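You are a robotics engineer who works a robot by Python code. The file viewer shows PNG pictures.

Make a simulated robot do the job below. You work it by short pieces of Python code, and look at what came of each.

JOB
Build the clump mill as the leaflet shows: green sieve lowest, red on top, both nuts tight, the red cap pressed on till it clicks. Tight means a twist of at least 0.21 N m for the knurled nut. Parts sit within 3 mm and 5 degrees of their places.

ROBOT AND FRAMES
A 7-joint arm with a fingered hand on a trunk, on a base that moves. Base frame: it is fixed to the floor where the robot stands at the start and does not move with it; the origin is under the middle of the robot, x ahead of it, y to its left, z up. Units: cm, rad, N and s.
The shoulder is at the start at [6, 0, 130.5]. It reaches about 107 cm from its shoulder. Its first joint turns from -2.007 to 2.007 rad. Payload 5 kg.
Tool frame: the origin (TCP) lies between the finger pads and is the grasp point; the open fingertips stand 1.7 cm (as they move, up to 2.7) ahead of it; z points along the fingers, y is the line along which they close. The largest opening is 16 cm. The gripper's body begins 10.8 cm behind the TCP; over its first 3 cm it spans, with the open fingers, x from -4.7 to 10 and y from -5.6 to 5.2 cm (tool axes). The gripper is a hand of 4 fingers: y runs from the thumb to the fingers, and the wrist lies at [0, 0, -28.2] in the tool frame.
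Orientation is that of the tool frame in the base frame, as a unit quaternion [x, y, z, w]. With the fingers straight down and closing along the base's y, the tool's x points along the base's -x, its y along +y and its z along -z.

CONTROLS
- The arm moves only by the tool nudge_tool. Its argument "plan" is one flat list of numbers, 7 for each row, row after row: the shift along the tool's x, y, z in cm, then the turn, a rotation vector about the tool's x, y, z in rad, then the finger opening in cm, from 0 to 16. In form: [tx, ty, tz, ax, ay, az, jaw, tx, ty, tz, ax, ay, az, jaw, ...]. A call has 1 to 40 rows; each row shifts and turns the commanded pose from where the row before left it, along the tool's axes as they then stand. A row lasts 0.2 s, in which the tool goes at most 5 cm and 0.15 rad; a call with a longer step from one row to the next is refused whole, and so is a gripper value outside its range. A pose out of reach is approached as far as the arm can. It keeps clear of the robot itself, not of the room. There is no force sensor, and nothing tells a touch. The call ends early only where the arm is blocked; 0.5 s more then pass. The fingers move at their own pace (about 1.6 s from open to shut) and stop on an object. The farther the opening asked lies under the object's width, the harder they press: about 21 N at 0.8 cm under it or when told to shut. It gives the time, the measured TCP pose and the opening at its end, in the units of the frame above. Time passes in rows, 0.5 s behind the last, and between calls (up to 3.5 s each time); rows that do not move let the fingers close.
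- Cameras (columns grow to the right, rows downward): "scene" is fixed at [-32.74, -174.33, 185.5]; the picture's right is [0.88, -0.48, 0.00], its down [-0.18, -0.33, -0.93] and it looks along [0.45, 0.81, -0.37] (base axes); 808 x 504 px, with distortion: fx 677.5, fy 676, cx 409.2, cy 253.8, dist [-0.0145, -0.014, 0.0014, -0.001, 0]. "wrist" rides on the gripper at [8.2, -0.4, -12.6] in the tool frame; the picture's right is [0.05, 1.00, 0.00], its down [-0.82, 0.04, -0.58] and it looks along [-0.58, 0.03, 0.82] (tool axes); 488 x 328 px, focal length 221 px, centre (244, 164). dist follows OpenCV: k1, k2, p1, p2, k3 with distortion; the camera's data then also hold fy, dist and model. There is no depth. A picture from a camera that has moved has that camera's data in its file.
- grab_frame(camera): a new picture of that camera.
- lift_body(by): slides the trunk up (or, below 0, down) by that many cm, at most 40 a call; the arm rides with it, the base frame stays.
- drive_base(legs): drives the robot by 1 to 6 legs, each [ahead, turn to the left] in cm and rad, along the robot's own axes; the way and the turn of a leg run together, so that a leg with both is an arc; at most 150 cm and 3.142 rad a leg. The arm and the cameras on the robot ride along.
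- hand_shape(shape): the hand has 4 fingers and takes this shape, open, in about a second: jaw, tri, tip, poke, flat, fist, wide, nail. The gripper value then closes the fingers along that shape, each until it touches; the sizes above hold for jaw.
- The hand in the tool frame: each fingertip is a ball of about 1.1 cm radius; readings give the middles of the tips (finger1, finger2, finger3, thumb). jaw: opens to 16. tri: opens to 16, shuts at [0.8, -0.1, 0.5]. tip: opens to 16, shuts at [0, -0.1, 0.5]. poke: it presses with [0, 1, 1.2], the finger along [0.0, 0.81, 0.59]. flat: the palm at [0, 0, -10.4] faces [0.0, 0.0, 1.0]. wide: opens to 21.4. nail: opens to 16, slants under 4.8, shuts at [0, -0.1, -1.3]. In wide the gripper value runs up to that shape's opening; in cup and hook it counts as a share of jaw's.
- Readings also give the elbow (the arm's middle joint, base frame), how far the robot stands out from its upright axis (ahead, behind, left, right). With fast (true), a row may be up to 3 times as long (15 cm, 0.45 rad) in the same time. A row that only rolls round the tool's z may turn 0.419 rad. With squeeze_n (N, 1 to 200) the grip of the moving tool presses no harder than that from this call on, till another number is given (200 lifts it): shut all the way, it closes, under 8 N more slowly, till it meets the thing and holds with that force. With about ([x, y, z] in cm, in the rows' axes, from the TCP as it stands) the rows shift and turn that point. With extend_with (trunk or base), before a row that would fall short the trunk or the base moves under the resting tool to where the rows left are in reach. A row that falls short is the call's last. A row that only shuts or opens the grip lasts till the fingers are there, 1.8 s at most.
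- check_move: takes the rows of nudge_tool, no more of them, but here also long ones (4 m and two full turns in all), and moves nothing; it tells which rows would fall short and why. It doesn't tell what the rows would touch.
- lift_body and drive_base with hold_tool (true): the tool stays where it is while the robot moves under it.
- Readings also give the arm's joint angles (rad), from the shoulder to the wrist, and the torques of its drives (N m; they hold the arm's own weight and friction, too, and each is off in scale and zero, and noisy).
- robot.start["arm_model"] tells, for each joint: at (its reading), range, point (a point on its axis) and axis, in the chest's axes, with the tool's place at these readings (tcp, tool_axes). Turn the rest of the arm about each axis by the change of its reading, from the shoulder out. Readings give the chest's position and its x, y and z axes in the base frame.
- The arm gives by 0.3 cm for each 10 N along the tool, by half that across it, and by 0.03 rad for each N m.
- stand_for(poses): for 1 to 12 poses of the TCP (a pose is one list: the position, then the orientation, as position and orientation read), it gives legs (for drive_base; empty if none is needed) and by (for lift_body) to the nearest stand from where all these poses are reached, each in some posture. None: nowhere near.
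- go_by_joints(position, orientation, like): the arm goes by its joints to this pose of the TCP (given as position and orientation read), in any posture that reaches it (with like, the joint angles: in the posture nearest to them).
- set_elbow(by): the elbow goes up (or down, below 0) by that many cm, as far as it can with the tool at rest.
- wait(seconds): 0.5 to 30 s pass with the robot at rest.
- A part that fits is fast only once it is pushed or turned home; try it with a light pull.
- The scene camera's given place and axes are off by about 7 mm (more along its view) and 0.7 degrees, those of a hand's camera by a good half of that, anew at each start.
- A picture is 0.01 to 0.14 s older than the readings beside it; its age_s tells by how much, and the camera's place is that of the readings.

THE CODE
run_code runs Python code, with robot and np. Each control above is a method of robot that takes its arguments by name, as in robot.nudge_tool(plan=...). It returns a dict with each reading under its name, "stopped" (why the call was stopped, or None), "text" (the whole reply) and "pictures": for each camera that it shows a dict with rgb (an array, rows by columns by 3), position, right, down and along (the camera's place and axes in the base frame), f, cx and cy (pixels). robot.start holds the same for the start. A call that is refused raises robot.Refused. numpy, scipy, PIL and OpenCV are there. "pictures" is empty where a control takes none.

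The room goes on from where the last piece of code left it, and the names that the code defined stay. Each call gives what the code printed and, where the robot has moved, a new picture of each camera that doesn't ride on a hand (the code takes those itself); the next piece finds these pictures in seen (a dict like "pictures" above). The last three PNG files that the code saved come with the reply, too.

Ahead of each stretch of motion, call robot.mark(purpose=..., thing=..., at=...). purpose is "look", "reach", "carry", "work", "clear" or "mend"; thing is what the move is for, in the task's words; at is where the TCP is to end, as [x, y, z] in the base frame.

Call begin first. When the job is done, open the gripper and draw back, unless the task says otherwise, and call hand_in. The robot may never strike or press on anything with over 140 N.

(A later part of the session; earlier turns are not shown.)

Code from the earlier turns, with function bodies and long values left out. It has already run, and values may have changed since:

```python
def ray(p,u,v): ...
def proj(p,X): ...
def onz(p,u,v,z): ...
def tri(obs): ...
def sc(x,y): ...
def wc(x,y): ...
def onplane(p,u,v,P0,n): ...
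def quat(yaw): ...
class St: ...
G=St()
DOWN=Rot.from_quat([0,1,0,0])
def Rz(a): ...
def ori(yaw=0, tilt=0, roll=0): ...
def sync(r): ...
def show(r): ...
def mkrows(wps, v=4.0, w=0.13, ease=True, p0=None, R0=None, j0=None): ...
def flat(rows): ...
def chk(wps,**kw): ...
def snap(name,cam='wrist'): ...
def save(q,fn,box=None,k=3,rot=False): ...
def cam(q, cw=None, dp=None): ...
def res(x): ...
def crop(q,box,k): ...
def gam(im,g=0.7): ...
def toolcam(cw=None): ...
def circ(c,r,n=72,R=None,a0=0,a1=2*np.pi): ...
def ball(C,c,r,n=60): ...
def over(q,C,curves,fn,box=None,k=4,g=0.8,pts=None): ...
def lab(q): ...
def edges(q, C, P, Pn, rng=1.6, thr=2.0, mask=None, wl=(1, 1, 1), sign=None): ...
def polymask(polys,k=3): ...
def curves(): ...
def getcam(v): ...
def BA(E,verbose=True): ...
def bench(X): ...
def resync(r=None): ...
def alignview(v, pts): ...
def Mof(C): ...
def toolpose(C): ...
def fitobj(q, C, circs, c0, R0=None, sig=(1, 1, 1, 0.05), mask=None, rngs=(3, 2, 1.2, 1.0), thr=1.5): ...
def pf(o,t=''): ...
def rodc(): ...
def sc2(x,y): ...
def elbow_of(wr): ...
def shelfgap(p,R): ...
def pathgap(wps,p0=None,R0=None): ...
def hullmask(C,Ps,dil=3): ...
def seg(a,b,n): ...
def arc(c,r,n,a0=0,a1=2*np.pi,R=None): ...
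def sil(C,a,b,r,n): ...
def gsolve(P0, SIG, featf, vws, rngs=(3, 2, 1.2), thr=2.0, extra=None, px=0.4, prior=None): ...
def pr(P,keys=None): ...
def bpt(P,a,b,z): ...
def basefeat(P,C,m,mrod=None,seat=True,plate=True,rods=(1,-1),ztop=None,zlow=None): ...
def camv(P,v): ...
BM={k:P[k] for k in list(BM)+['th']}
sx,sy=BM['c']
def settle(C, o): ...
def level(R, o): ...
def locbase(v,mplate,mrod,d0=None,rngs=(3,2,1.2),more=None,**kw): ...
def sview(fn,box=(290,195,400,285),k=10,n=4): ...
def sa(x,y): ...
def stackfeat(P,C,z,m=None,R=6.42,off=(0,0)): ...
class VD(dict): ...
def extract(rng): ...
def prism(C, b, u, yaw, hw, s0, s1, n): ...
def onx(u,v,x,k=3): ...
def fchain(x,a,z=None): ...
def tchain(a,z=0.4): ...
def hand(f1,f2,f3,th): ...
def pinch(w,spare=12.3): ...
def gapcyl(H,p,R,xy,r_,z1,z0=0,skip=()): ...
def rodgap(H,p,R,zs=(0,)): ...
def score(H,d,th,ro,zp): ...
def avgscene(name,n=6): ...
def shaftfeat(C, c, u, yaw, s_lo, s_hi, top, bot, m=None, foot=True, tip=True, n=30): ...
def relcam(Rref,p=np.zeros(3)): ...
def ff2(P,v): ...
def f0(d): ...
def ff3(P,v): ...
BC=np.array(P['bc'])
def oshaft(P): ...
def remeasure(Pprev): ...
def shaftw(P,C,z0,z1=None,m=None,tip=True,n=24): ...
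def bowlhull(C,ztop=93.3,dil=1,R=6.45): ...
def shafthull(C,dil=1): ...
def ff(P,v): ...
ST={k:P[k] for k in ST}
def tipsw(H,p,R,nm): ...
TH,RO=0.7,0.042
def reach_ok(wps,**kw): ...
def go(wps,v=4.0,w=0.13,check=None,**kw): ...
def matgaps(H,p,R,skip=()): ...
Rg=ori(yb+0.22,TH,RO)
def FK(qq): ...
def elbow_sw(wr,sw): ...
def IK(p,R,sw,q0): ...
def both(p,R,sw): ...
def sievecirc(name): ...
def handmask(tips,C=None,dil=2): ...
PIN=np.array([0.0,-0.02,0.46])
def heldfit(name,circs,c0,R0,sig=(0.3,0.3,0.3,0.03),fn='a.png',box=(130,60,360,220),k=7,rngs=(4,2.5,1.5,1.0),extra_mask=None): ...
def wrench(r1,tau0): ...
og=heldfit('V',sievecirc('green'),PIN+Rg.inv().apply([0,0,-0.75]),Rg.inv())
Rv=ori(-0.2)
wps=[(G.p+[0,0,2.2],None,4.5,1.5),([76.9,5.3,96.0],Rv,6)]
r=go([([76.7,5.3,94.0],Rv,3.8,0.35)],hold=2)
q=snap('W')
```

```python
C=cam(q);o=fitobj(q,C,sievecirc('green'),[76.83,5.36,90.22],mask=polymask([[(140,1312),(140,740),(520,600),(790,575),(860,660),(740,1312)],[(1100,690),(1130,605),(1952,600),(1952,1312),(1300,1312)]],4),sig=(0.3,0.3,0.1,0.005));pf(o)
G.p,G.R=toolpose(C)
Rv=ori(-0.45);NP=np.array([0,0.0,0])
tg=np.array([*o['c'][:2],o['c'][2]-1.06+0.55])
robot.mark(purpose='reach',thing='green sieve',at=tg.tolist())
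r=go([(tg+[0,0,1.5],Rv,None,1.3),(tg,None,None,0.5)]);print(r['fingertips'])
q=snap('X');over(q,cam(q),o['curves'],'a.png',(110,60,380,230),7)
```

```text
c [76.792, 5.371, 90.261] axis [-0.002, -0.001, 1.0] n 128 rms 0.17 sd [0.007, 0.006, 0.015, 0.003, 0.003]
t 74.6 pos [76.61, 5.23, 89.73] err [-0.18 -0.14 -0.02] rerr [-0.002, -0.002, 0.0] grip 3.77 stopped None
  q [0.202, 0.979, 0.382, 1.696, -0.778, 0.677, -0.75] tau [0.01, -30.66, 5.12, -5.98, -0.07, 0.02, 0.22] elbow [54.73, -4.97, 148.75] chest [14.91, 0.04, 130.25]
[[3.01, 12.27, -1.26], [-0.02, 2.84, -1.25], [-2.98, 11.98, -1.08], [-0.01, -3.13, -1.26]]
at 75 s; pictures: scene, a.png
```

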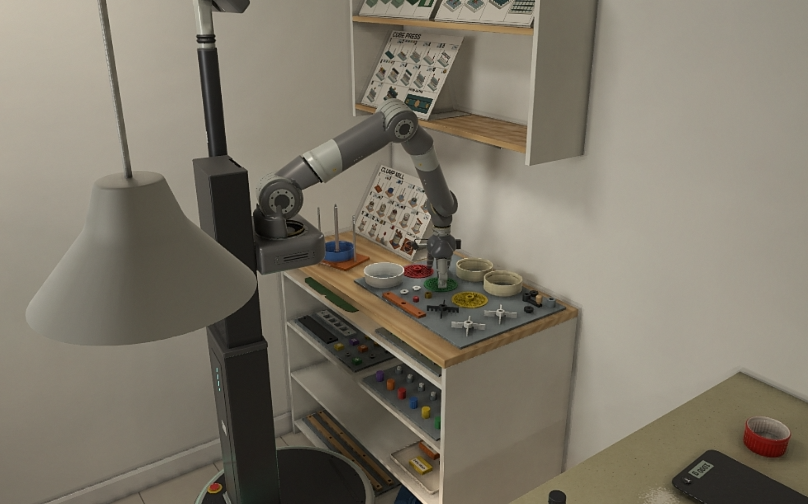

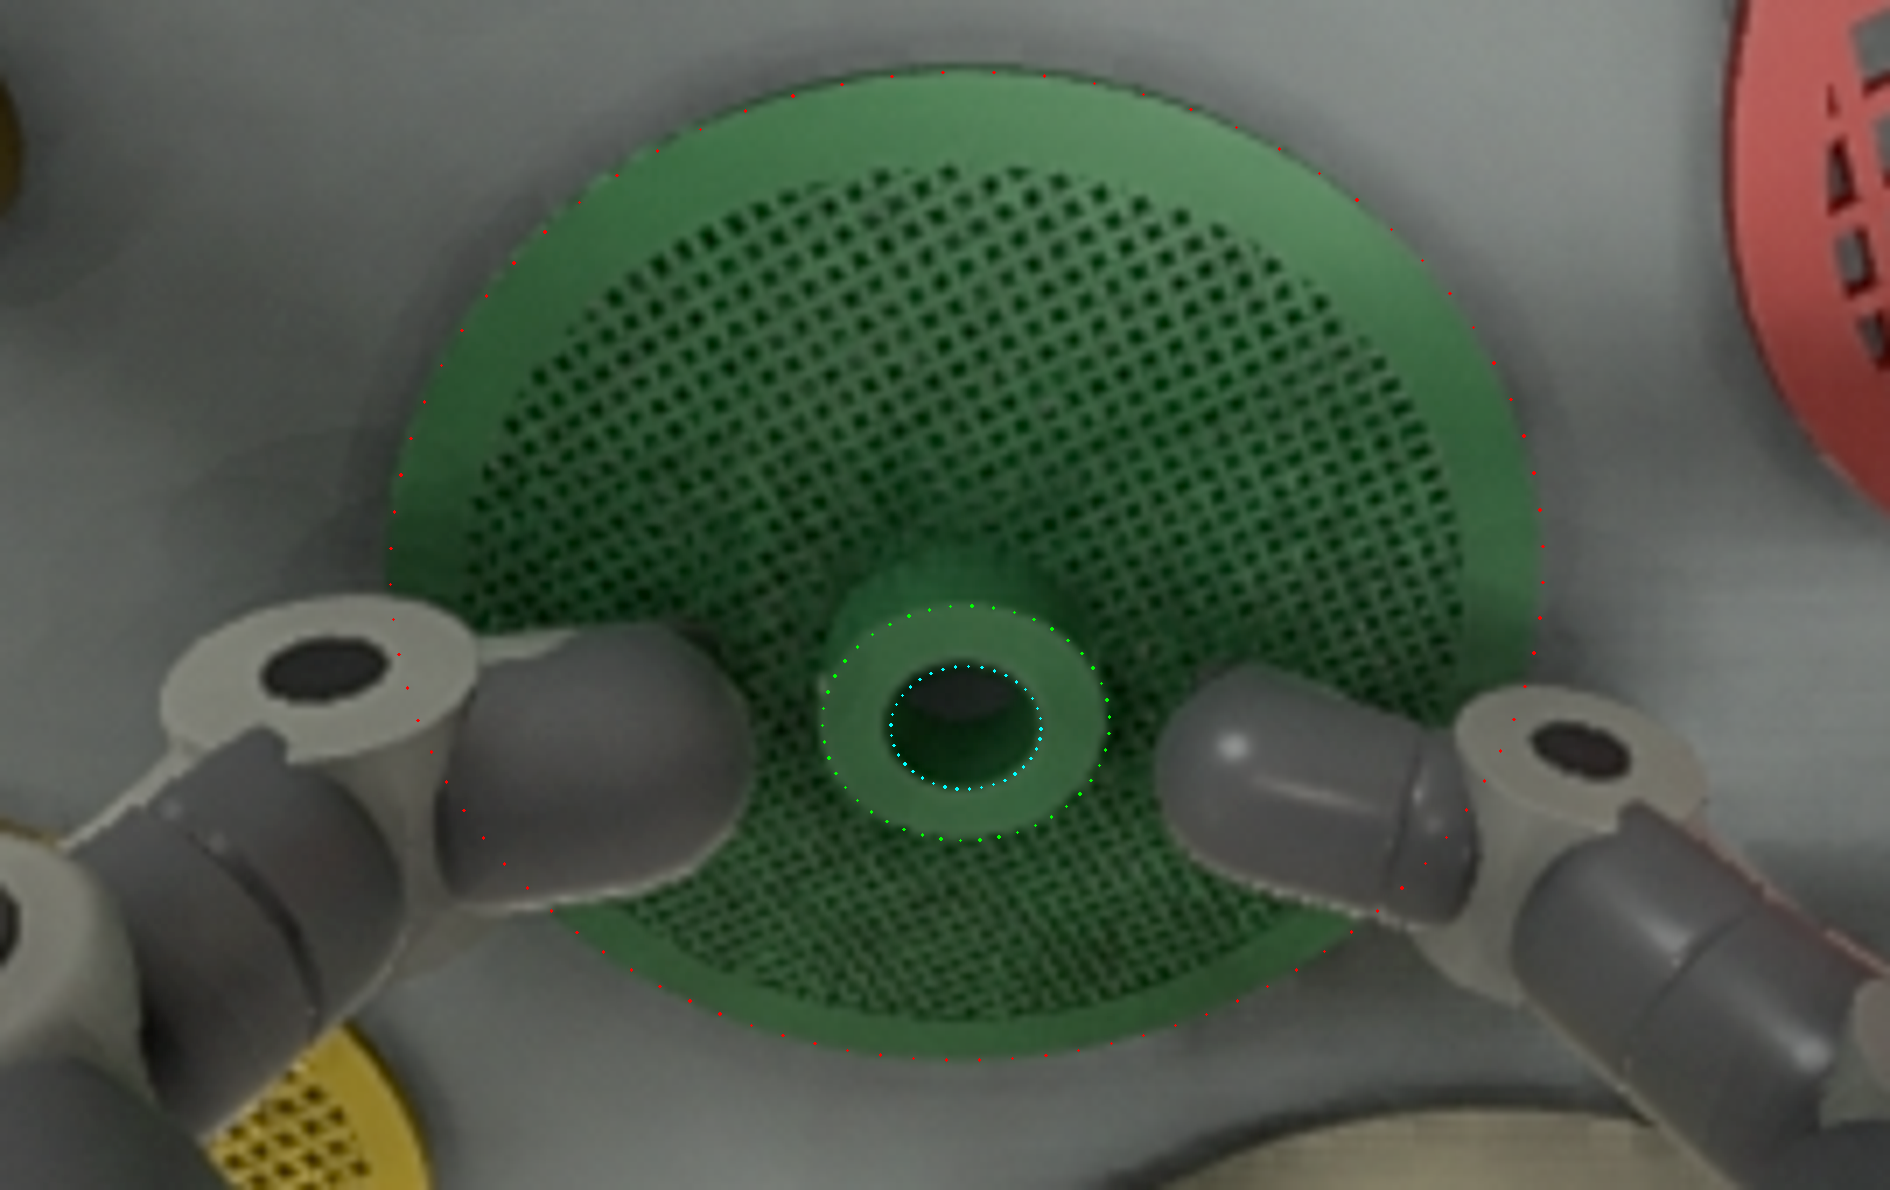

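```python
MN=polymask([[(140,1312),(140,740),(520,575),(830,585),(900,660),(880,740),(740,800),(740,1312)],[(1060,690),(1120,605),(1952,600),(1952,1312),(1300,1312),(1300,830),(1090,740)]],4)
def nailfit(name,circs,c0,fn='a.png',sig=(0.3,0.3,0.3,0.02),rngs=(4,2.5,1.5,1.0),m=None,R0=DOWN):
    q=snap(name);o=fitobj(q,toolcam(),circs,c0,R0,mask=MN if m is None else m,sig=sig,rngs=rngs);pf(o,'in tool')
    if fn: over(q,toolcam(),o['curves'],fn,(110,60,380,230),6,pts=o['pts'])
    return o
og=nailfit('X',sievecirc('green'),[0,0.15,-0.5],None)
tau0=G.last['joint torques']
r=go([(G.p+G.R.apply([og['c'][0],og['c'][1],0.5]),None,None,0.3)]);print(r['fingertips'],wrench(r,tau0)[0])
og=nailfit('X',sievecirc('green'),[0,0.0,-0.9])
```

```text
in tool c [0.063, 0.057, -0.572] axis [-0.0, -0.001, -1.0] n 128 rms 0.25 sd [0.006, 0.006, 0.012, 0.003, 0.002]
t 75.3 pos [76.67, 5.3, 89.15] err [-0.09 -0.15 -0.1 ] rerr [-0.004, -0.001, 0.0] grip 3.81 stopped None
  q [0.197, 0.99, 0.377, 1.693, -0.78, 0.67, -0.745] tau [0.67, -30.19, 4.71, -5.19, -0.07, 0.04, 0.11] elbow [54.9, -5.11, 148.24] chest [14.88, 0.03, 130.25]
[[3.01, 12.27, -1.26], [-0.02, 2.84, -1.25], [-2.98, 11.98, -1.08], [0.0, -3.19, -1.42]] [2.11 1.53 0.1 ]
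in tool c [0.008, -0.033, -1.065] axis [-0.001, -0.002, -1.0] n 131 rms 0.24 sd [0.006, 0.005, 0.011, 0.003, 0.002]
at 75 s; pictures: scene, a.png
```

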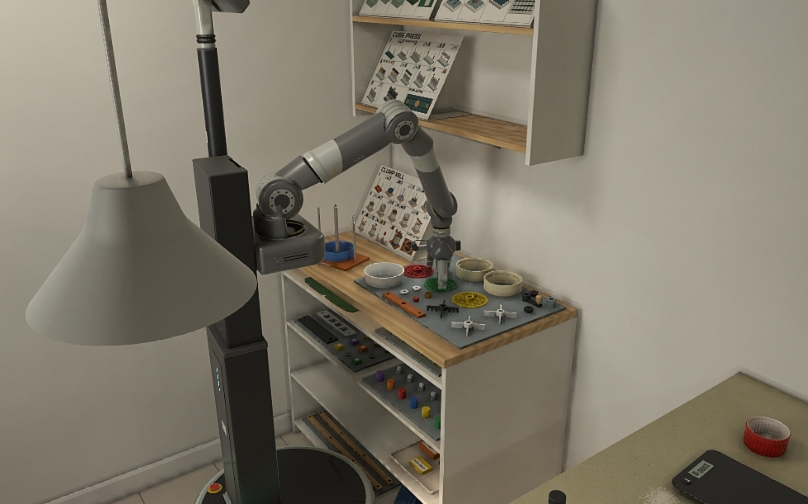

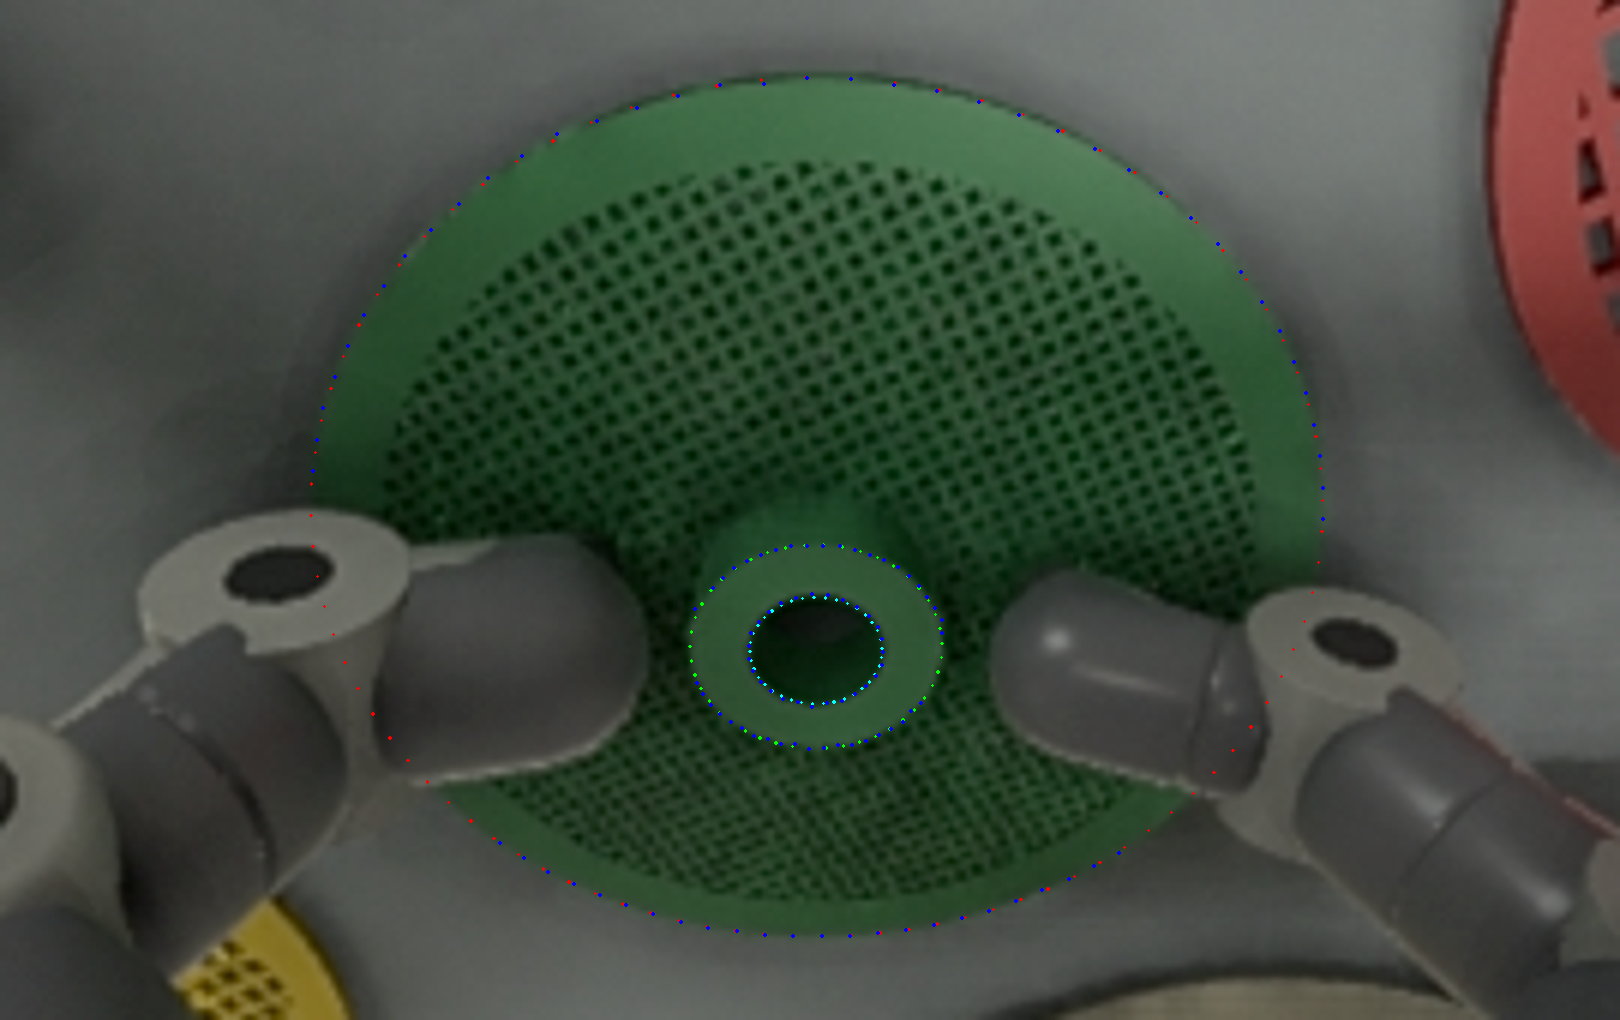

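```python
r=go([(G.p+[0,0,-0.1],None,None)],quiet=True)
r=go([(None,None,0)],squeeze_n=5);print(r['fingertips'])
og=nailfit('X',sievecirc('green'),og['c'],'b.png')
robot.mark(purpose='carry',thing='green sieve',at=[sx,sy,100])
r=go([(G.p+[0,0,3.2],None,None,0.8)]);print(r['fingertips'])
og=nailfit('Y',sievecirc('green'),og['c'])
sview('s.png',(405,235,485,310),13)
```

```text
t 76.5 pos [76.67, 5.27, 89.14] err [-0.09 -0.18 -0.01] rerr [-0.003, -0.003, 0.0] grip 2.74 stopped None
  q [0.197, 0.99, 0.377, 1.693, -0.78, 0.668, -0.745] tau [-0.21, -29.38, 3.78, -6.25, -0.06, 0.1, 0.05] elbow [54.66, -5.03, 148.62] chest [14.89, 0.03, 130.25]
[[3.04, 12.16, -1.18], [-0.04, 2.19, -1.19], [-2.98, 11.98, -1.08], [0.03, -2.57, -1.43]]
in tool c [0.012, -0.014, -1.059] axis [0.0, -0.001, -1.0] n 129 rms 0.27 sd [0.006, 0.006, 0.011, 0.003, 0.002]
t 77.8 pos [76.82, 5.53, 92.21] err [ 0.06  0.08 -0.14] rerr [-0.003, -0.003, 0.0] grip 2.09 stopped None
  q [0.215, 0.929, 0.401, 1.714, -0.764, 0.716, -0.778] tau [1.5, -31.03, 5.09, -6.0, 0.03, 0.07, 0.04] elbow [53.59, -5.29, 150.64] chest [14.93, 0.05, 130.24]
[[3.02, 10.96, -0.34], [0.0, 2.01, -1.26], [-3.08, 10.97, -0.24], [0.03, -2.57, -1.43]]
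in tool c [0.033, -0.145, -1.018] axis [0.004, -0.014, -1.0] n 122 rms 0.26 sd [0.006, 0.006, 0.012, 0.003, 0.002]
at 78 s; pictures: scene, b.png, a.png, s.png
```

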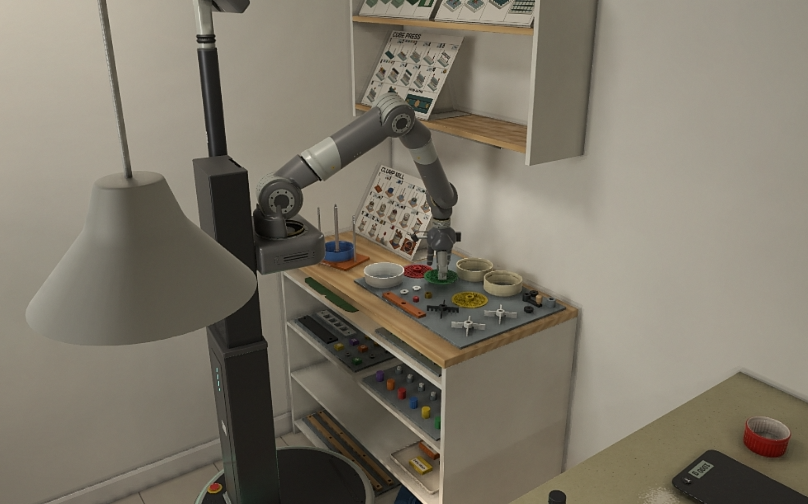

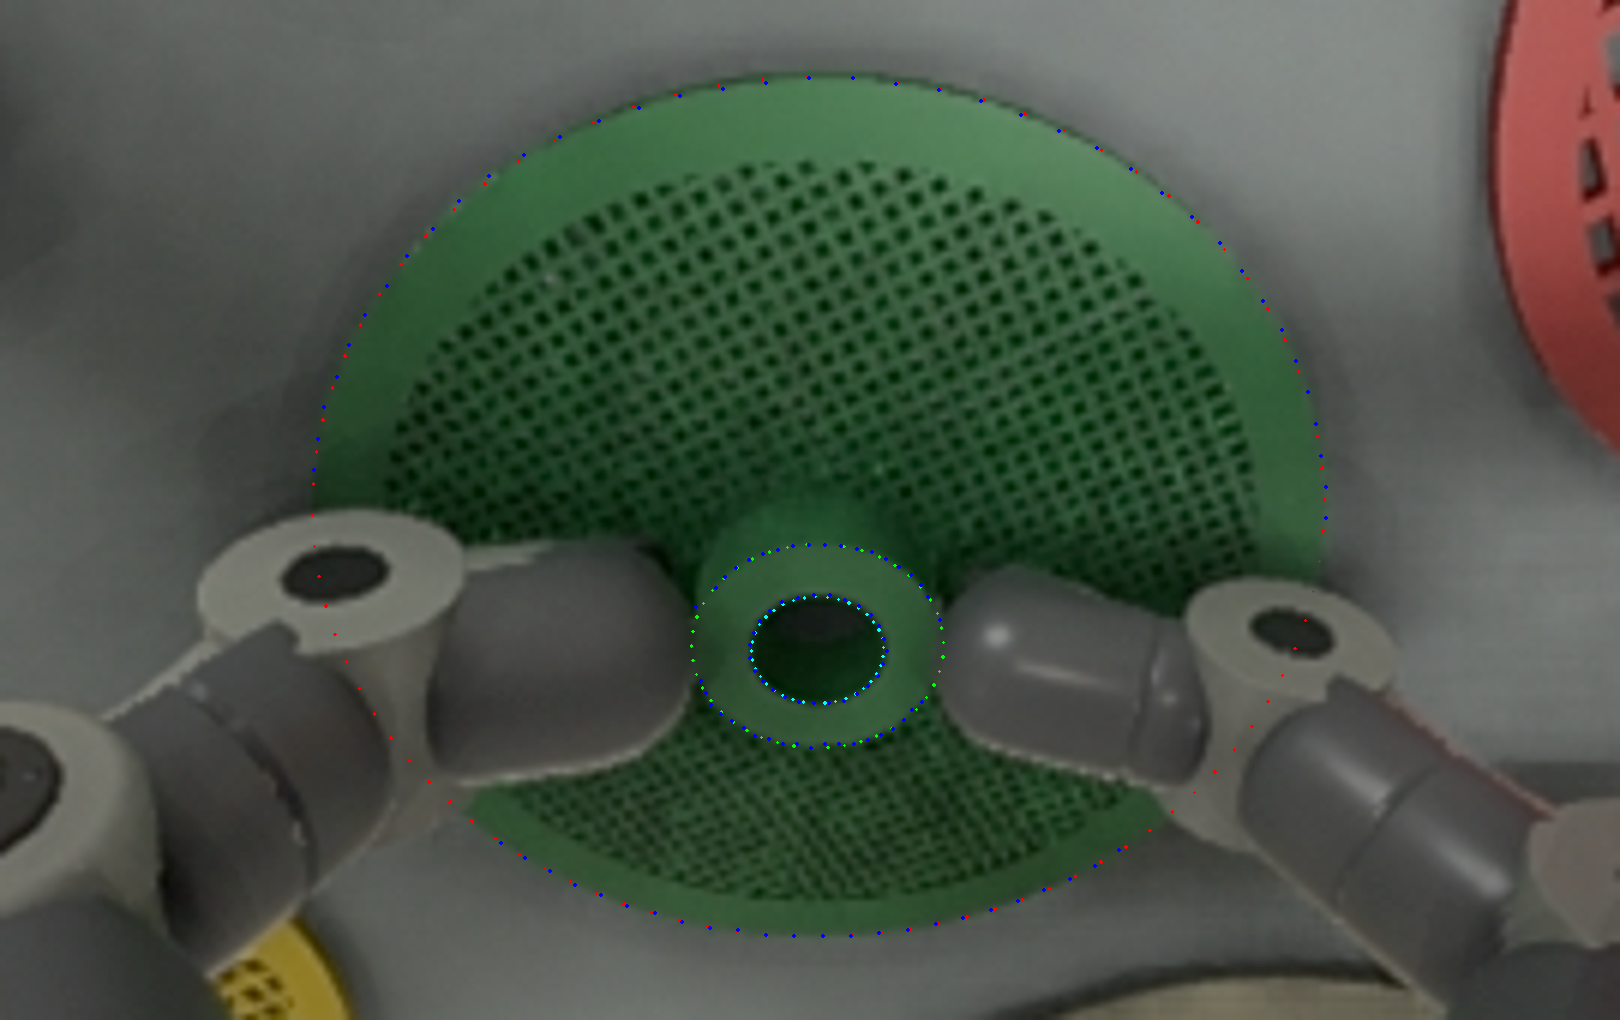

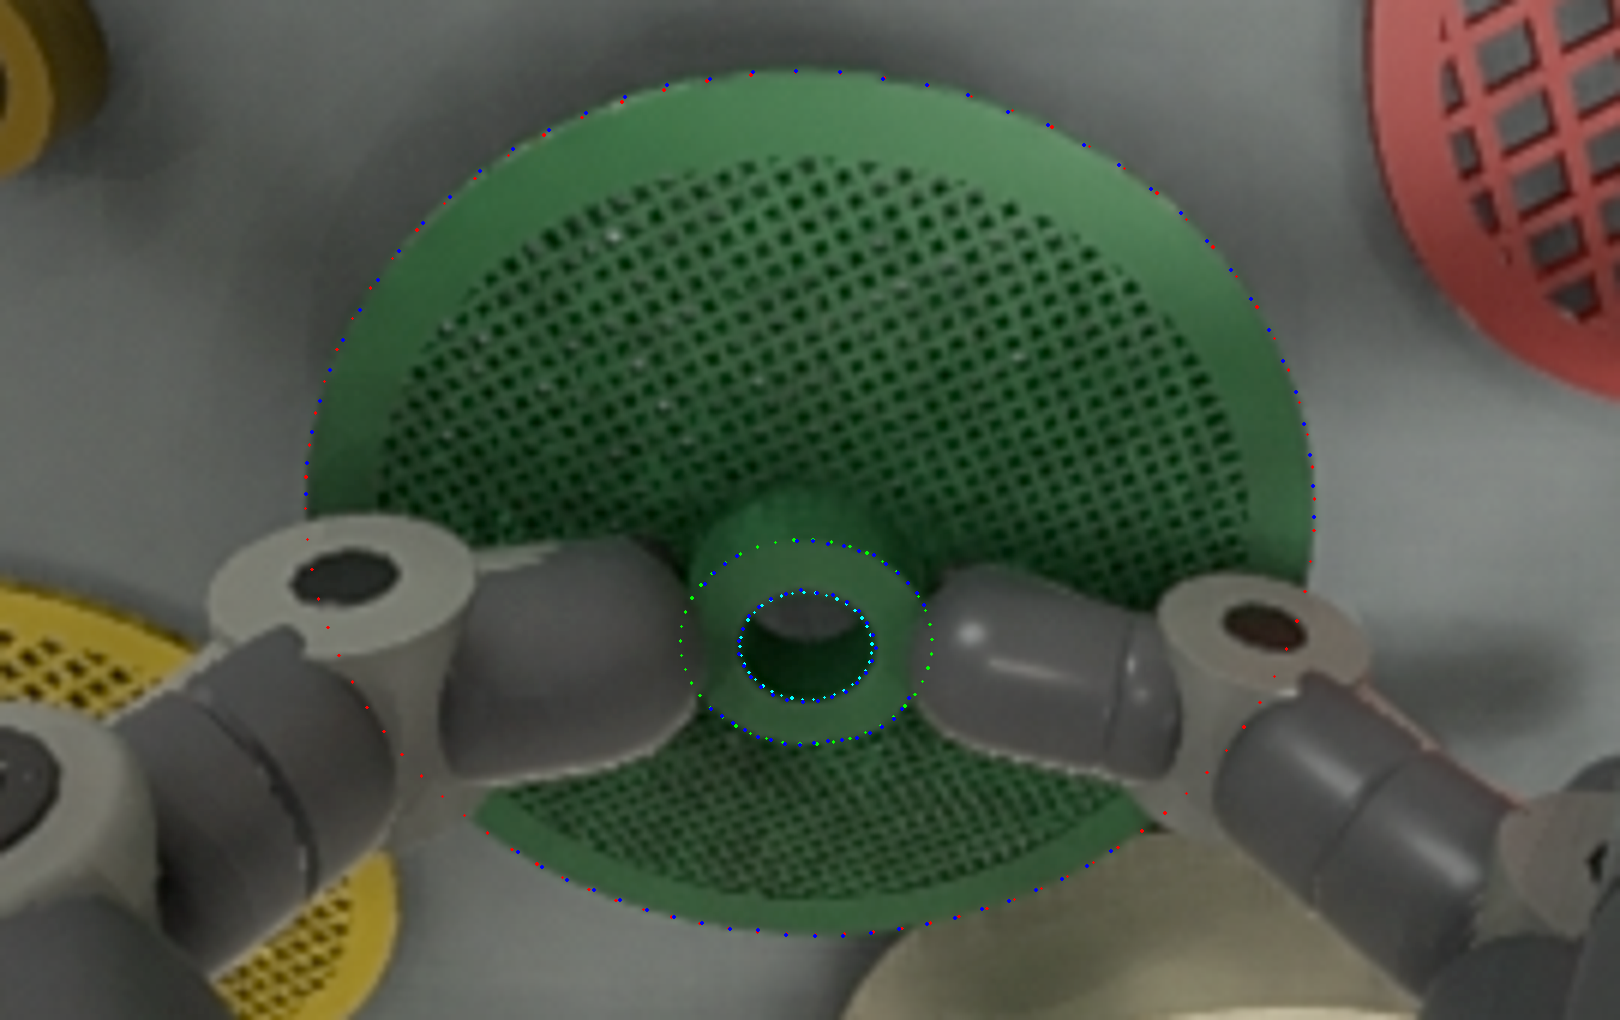

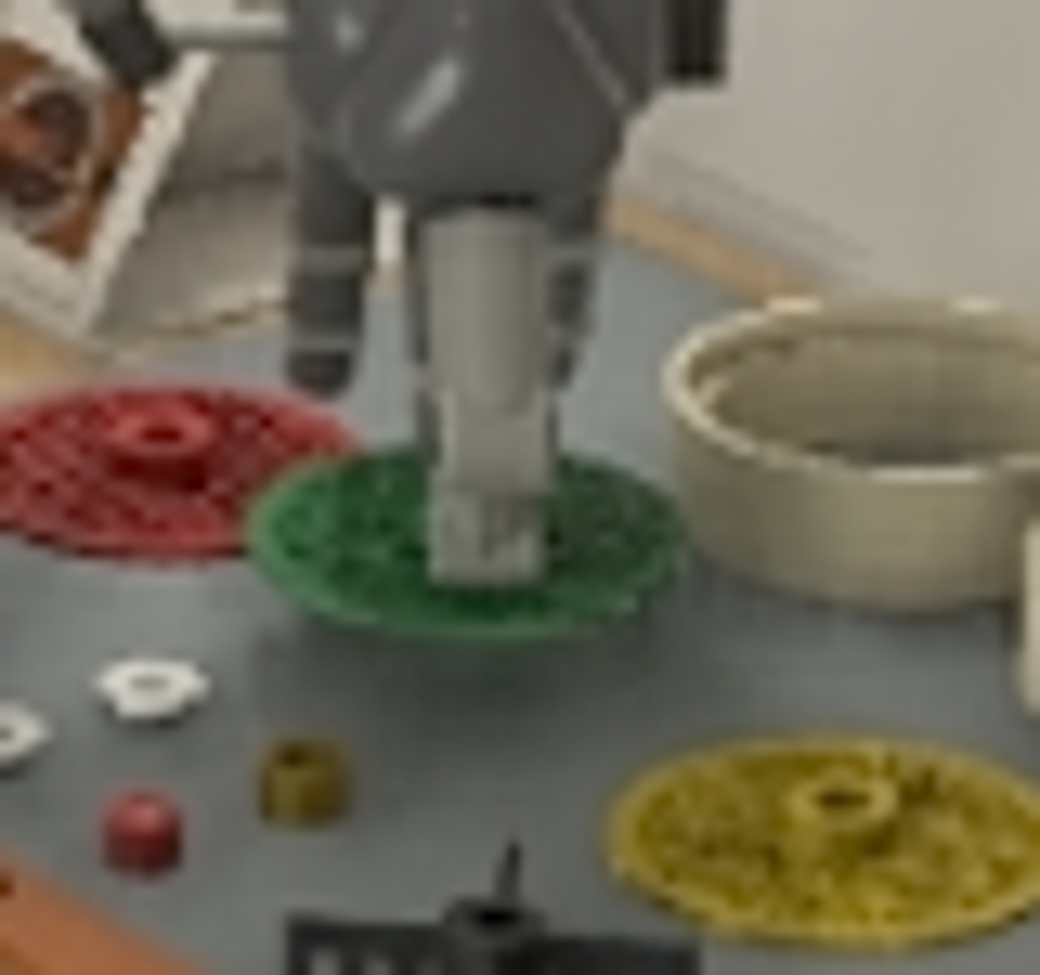

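```python
sync(G.last)
def shafttop(): return np.array([*(ST['c']+np.array(ST['lean'])*(ST['top']-100)),ST['top']])
Rt=level(Rv,og);tg=shafttop()+[0,0,1.46+1.0]-Rt.apply(og['c'])
r=go([([72,13,99],None,None),([63,28,110.5],Rt,None),([57,40,113],None,None),(tg+[0,0,1.0],None,None,3),(tg,None,None,1)],v=4.5);print(r['fingertips'])
og=nailfit('Z',sievecirc('green'),og['c'],None)
q=G.pics['Z'];C=cam(q);s_=avgscene('Sz',4)
over(q,C,rodc()+[np.linspace([*ST['c'],92],shafttop(),30)],'a.png',k=4)
over(s_,cam(s_),[],'s.png',(305,175,375,270),12)
```

```text
t 81.3 pos [55.29, 44.86, 111.53] err [-0.02 -0.06  0.15] rerr [0.001, 0.0, 0.0] grip 2.04 stopped None
  q [-0.463, 0.634, 0.604, 1.693, -0.724, 1.127, -0.201] tau [1.87, -27.55, 5.78, -9.18, -0.08, -0.09, 0.12] elbow [42.63, 13.54, 159.55] chest [14.7, 0.1, 130.34]
[[3.02, 10.96, -0.34], [-0.02, 1.87, -1.19], [-3.08, 10.97, -0.24], [0.03, -2.57, -1.43]]
in tool c [0.01, -0.131, -1.008] axis [0.009, -0.012, -1.0] n 116 rms 0.34 sd [0.008, 0.006, 0.013, 0.003, 0.002]
at 81 s; pictures: scene, a.png, s.png
```

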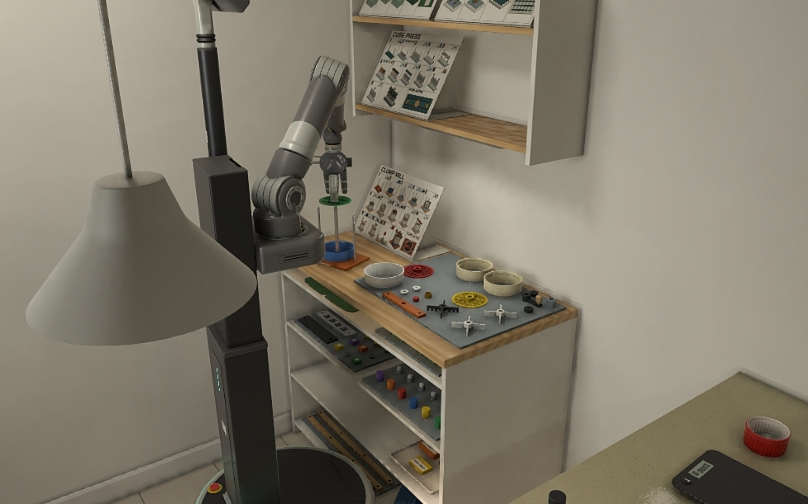

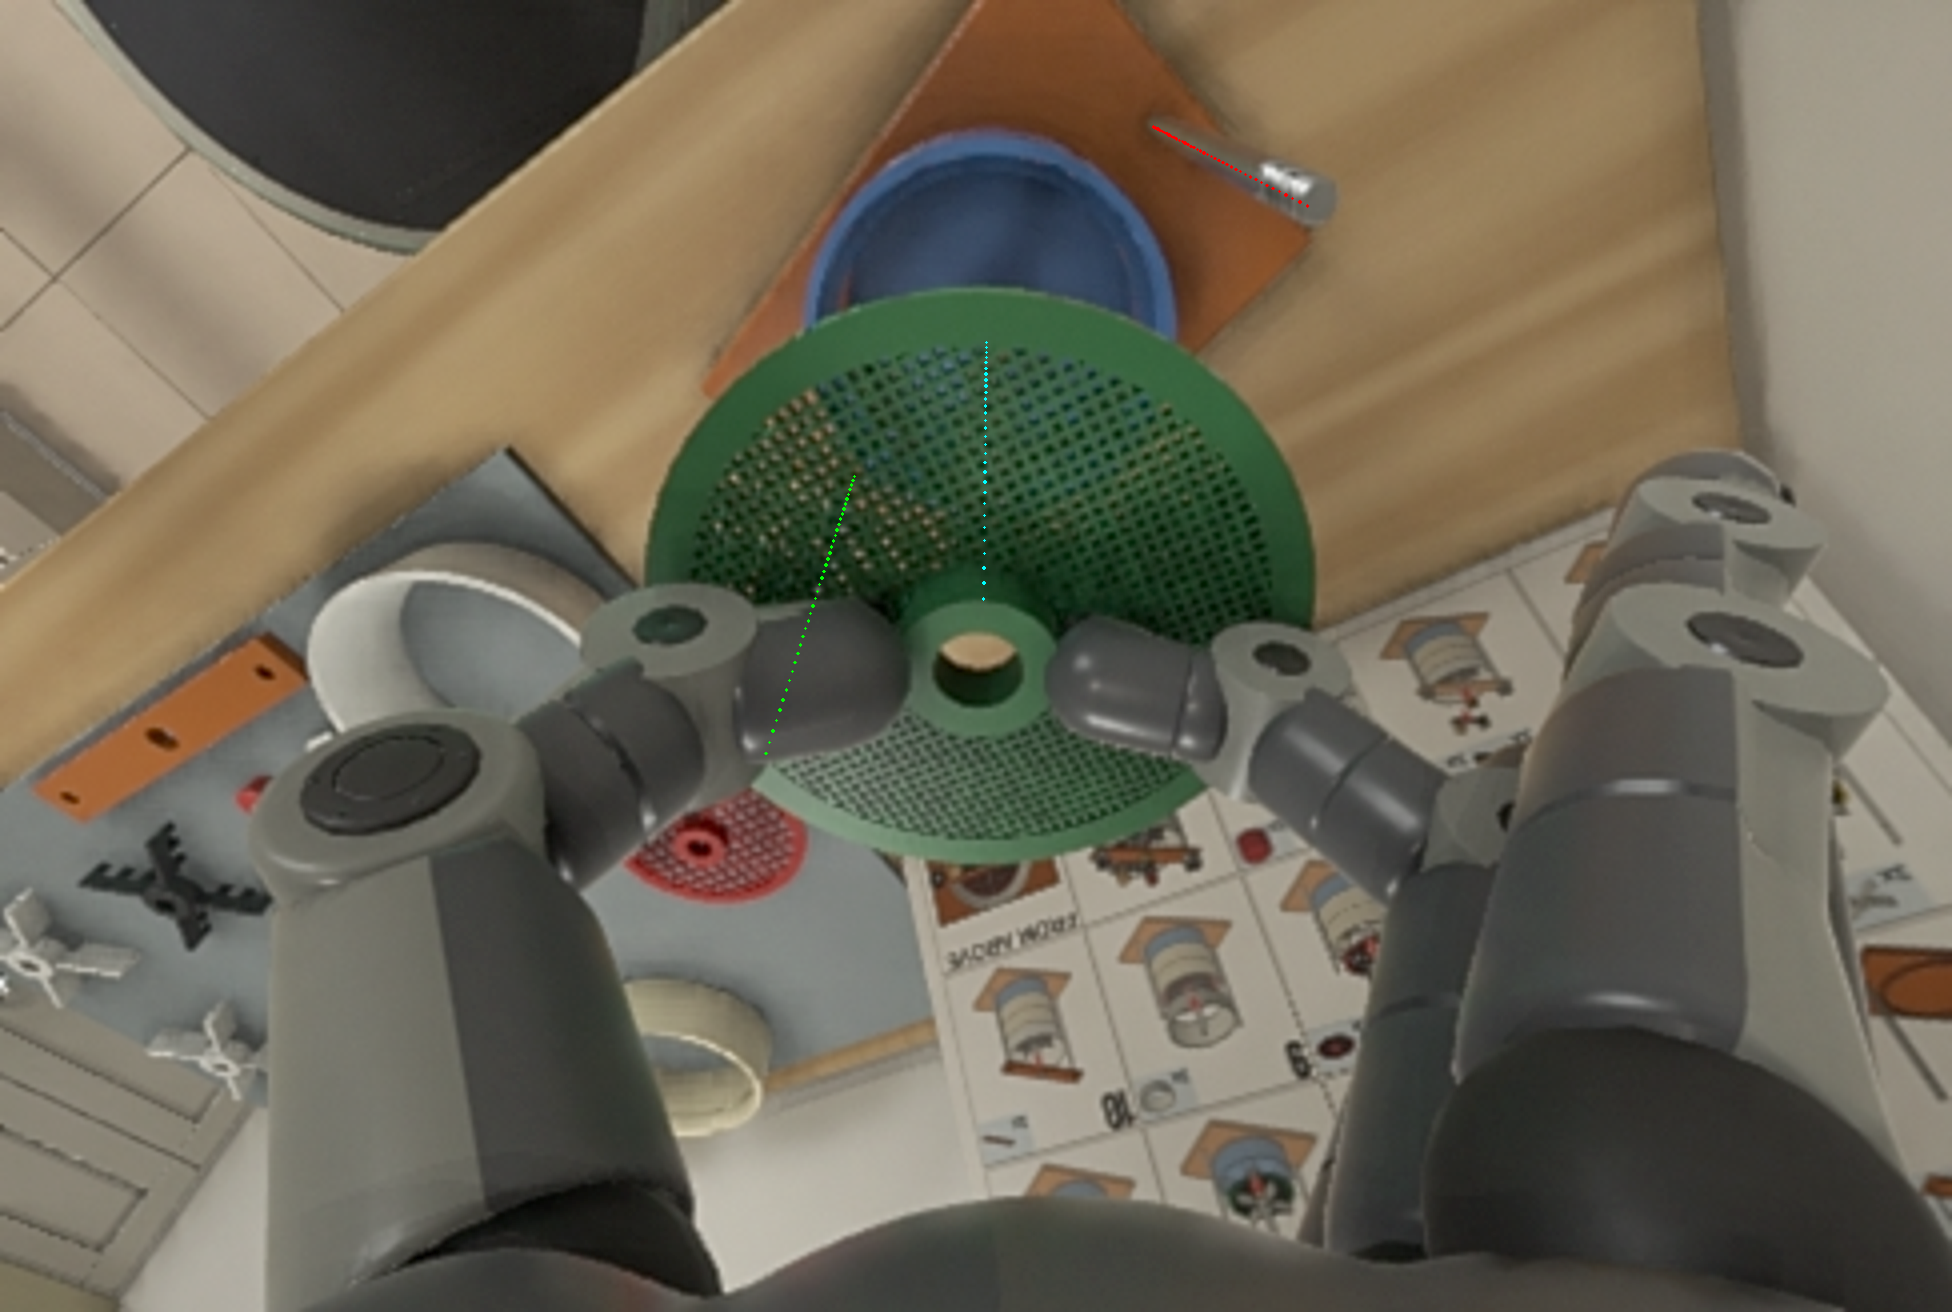

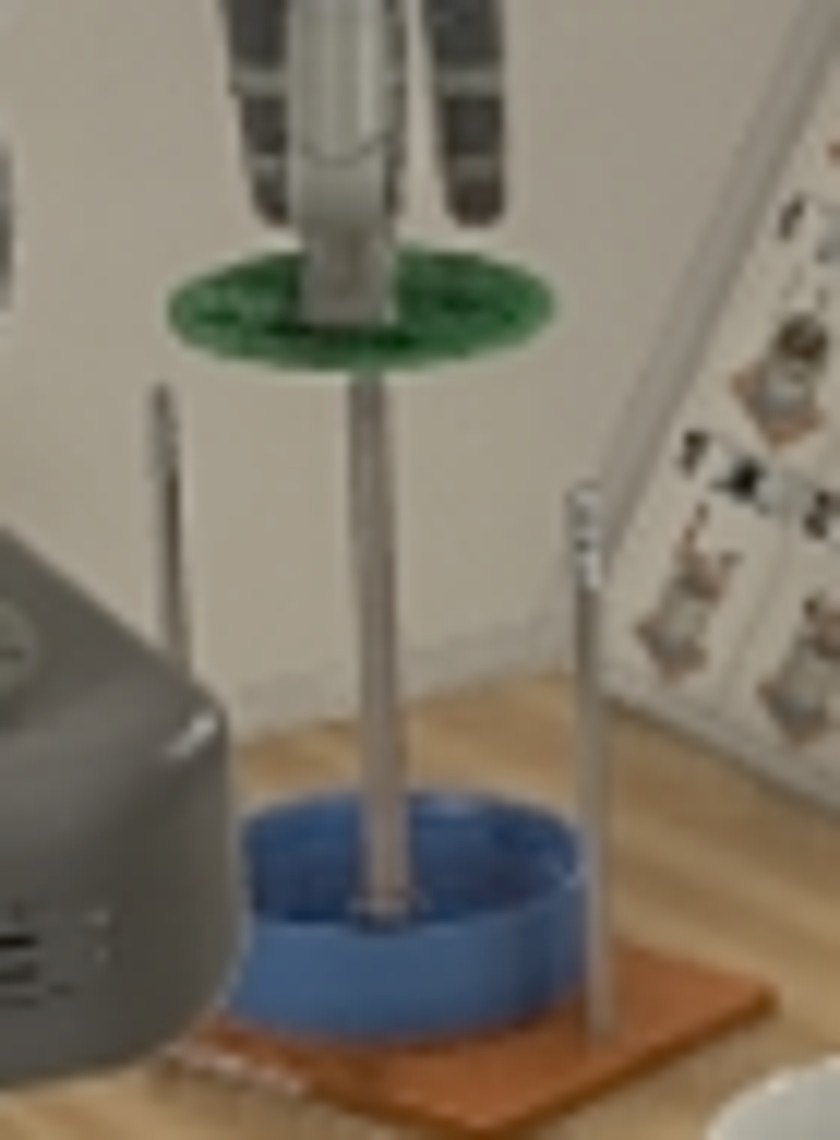

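```python
ST['lean']=np.zeros(2);ST['c']=np.array([55.22,44.81])
def heldhull(o,R_,dz0,dz1,dil=2):
    return hullmask(toolcam(),[np.concatenate([o['c']+o['R'].apply(circ([0,0,z],R_)) for z in(dz0,dz1)])],dil)
def locate(v,mh,ztop=93.27,Rtop=6.42,fn='a.png',rim=True,rngs=(4,2.5,1.5,1.2),k=3,d0=None):
    q=G.pics[v];C=cam(q);hb=bowlhull(C,ztop,1,Rtop+0.03)
    rodm={s_:hullmask(C,[np.concatenate([circ(bpt(BM,0,s_*BM['hs'],z),0.45) for z in(89.3,107.3)])],1) for s_ in(1,-1)}
    mrod={s_:mh|hb if (bpt(BM,0,s_*BM['hs'],0)-[*BC,0])@(C['position']-[*BC,0])<0 else mh for s_ in(1,-1)}
    more=(lambda P,C:[(*arc([*BC,ztop],Rtop,70),None,mh|rodm[1]|rodm[-1]|shafthull(C if False else cam(q)))]) if rim else None
    mm=mh|rodm[1]|rodm[-1]|shafthull(C)
    more=(lambda P,C:[(*arc([*BC,ztop],Rtop,70),None,mm)]) if rim else None
    L=locbase(v,mh|hb|rodm[1]|rodm[-1],mrod,seat=False,rngs=rngs,more=more,d0=d0)
    if fn: over(q,L['C'],L['curves'],fn,k=k,pts=L['_pts'][v])
    G.p,G.R=toolpose(L['C']);return L
L_=locate('Z',MN|heldhull(og,5.9,-1.5,-1.0))
hb=og['c']-og['axis']*1.46
print('hole bottom vs tip',G.p+G.R.apply(hb)-shafttop(),G.R.apply(og['axis']).round(3))
```

```text
loc n 106 rms 0.27 d [0.078, -0.081, -0.134, 0.0, 0.0, 0.001] sd [0.018, 0.018, 0.05, 0.001, 0.001, 0.001]
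hole bottom vs tip [-0.07 -0.09  1.04] [-0.  0.  1.]
at 81 s; pictures: a.png
```

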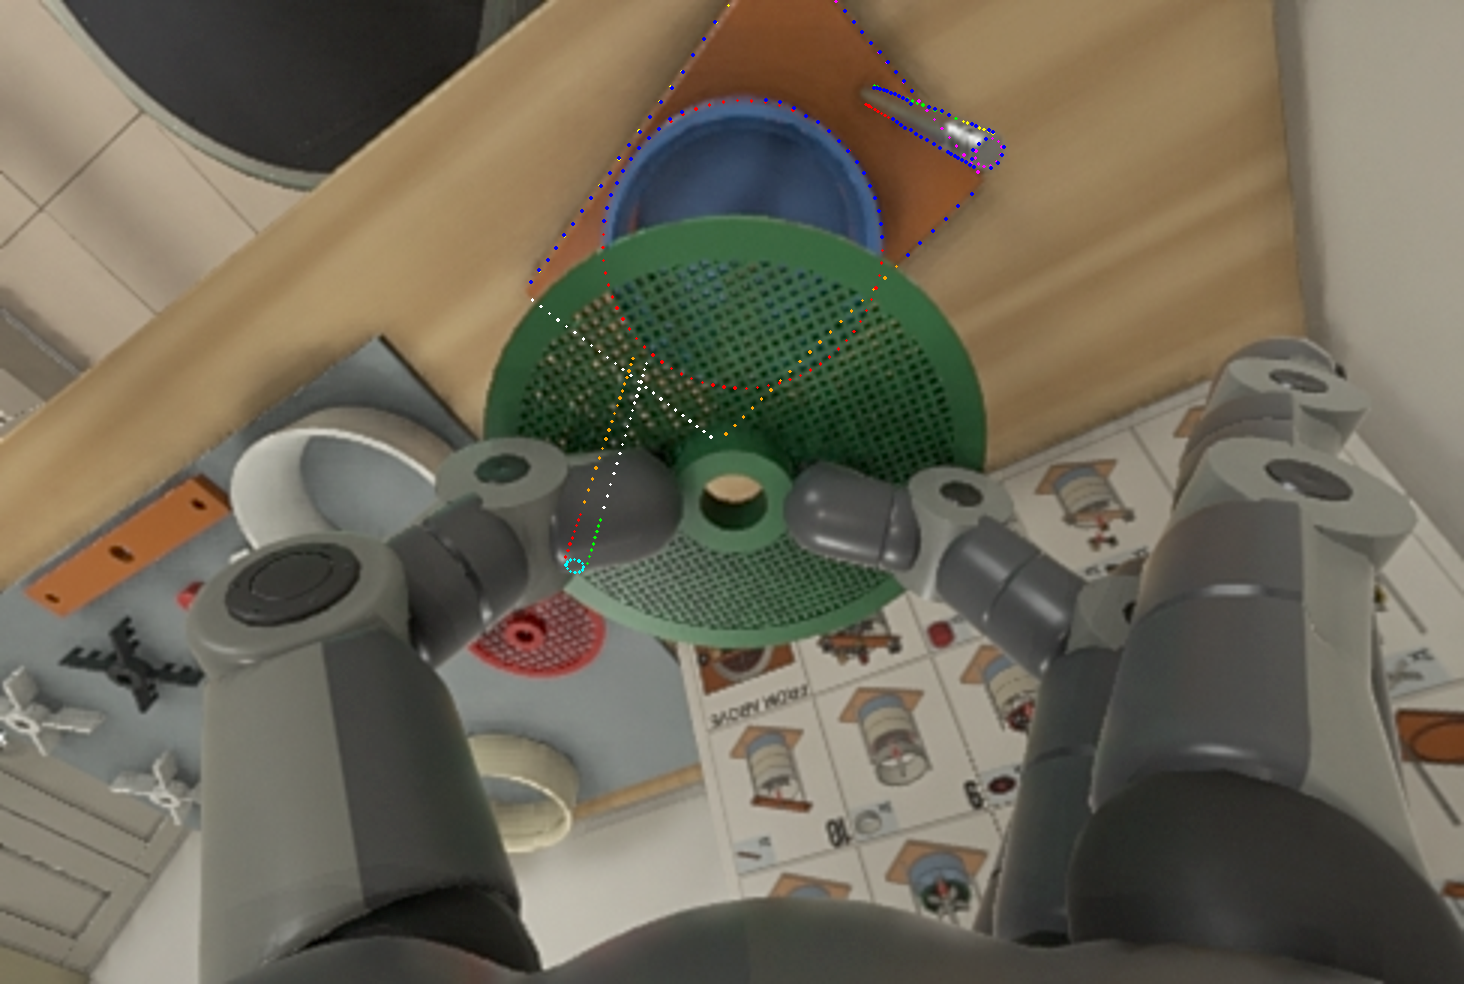

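```python
tg=shafttop()+[0,0,-0.85]-G.R.apply(hb)
r=go([(tg+[0,0,1.2],None,None,0.7),(tg,None,None,0.6)]);print(r['fingertips'])
og=nailfit('Z',sievecirc('green'),og['c'],None)
L_=locate('Z',MN|heldhull(og,5.9,-1.5,-1.0),fn=None)
hb=og['c']-og['axis']*1.46
print('hole bottom vs tip',G.p+G.R.apply(hb)-shafttop(),G.R.apply(og['axis']).round(3))
over(G.pics['Z'],L_['C'],[circ(shafttop(),0.31,16)],'a.png',(215,140,275,195),20)
```

```text
t 82.5 pos [55.32, 44.79, 109.57] err [ 0.05 -0.13  0.03] rerr [-0.0, 0.0, -0.002] grip 2.04 stopped None
  q [-0.469, 0.663, 0.59, 1.702, -0.73, 1.086, -0.176] tau [0.58, -26.85, 5.28, -9.34, -0.07, -0.12, 0.13] elbow [43.55, 14.22, 158.75] chest [14.7, 0.09, 130.34]
[[3.02, 10.96, -0.34], [-0.02, 1.87, -1.19], [-3.08, 10.97, -0.24], [0.03, -2.57, -1.43]]
in tool c [0.015, -0.128, -1.007] axis [0.008, -0.009, -1.0] n 120 rms 0.33 sd [0.008, 0.006, 0.013, 0.003, 0.002]
loc n 106 rms 0.26 d [0.053, -0.003, -0.023, 0.001, 0.001, -0.001] sd [0.016, 0.016, 0.038, 0.001, 0.001, 0.001]
hole bottom vs tip [ 0.06 -0.11 -0.92] [-0.  0.  1.]
at 82 s; pictures: scene, a.png
```

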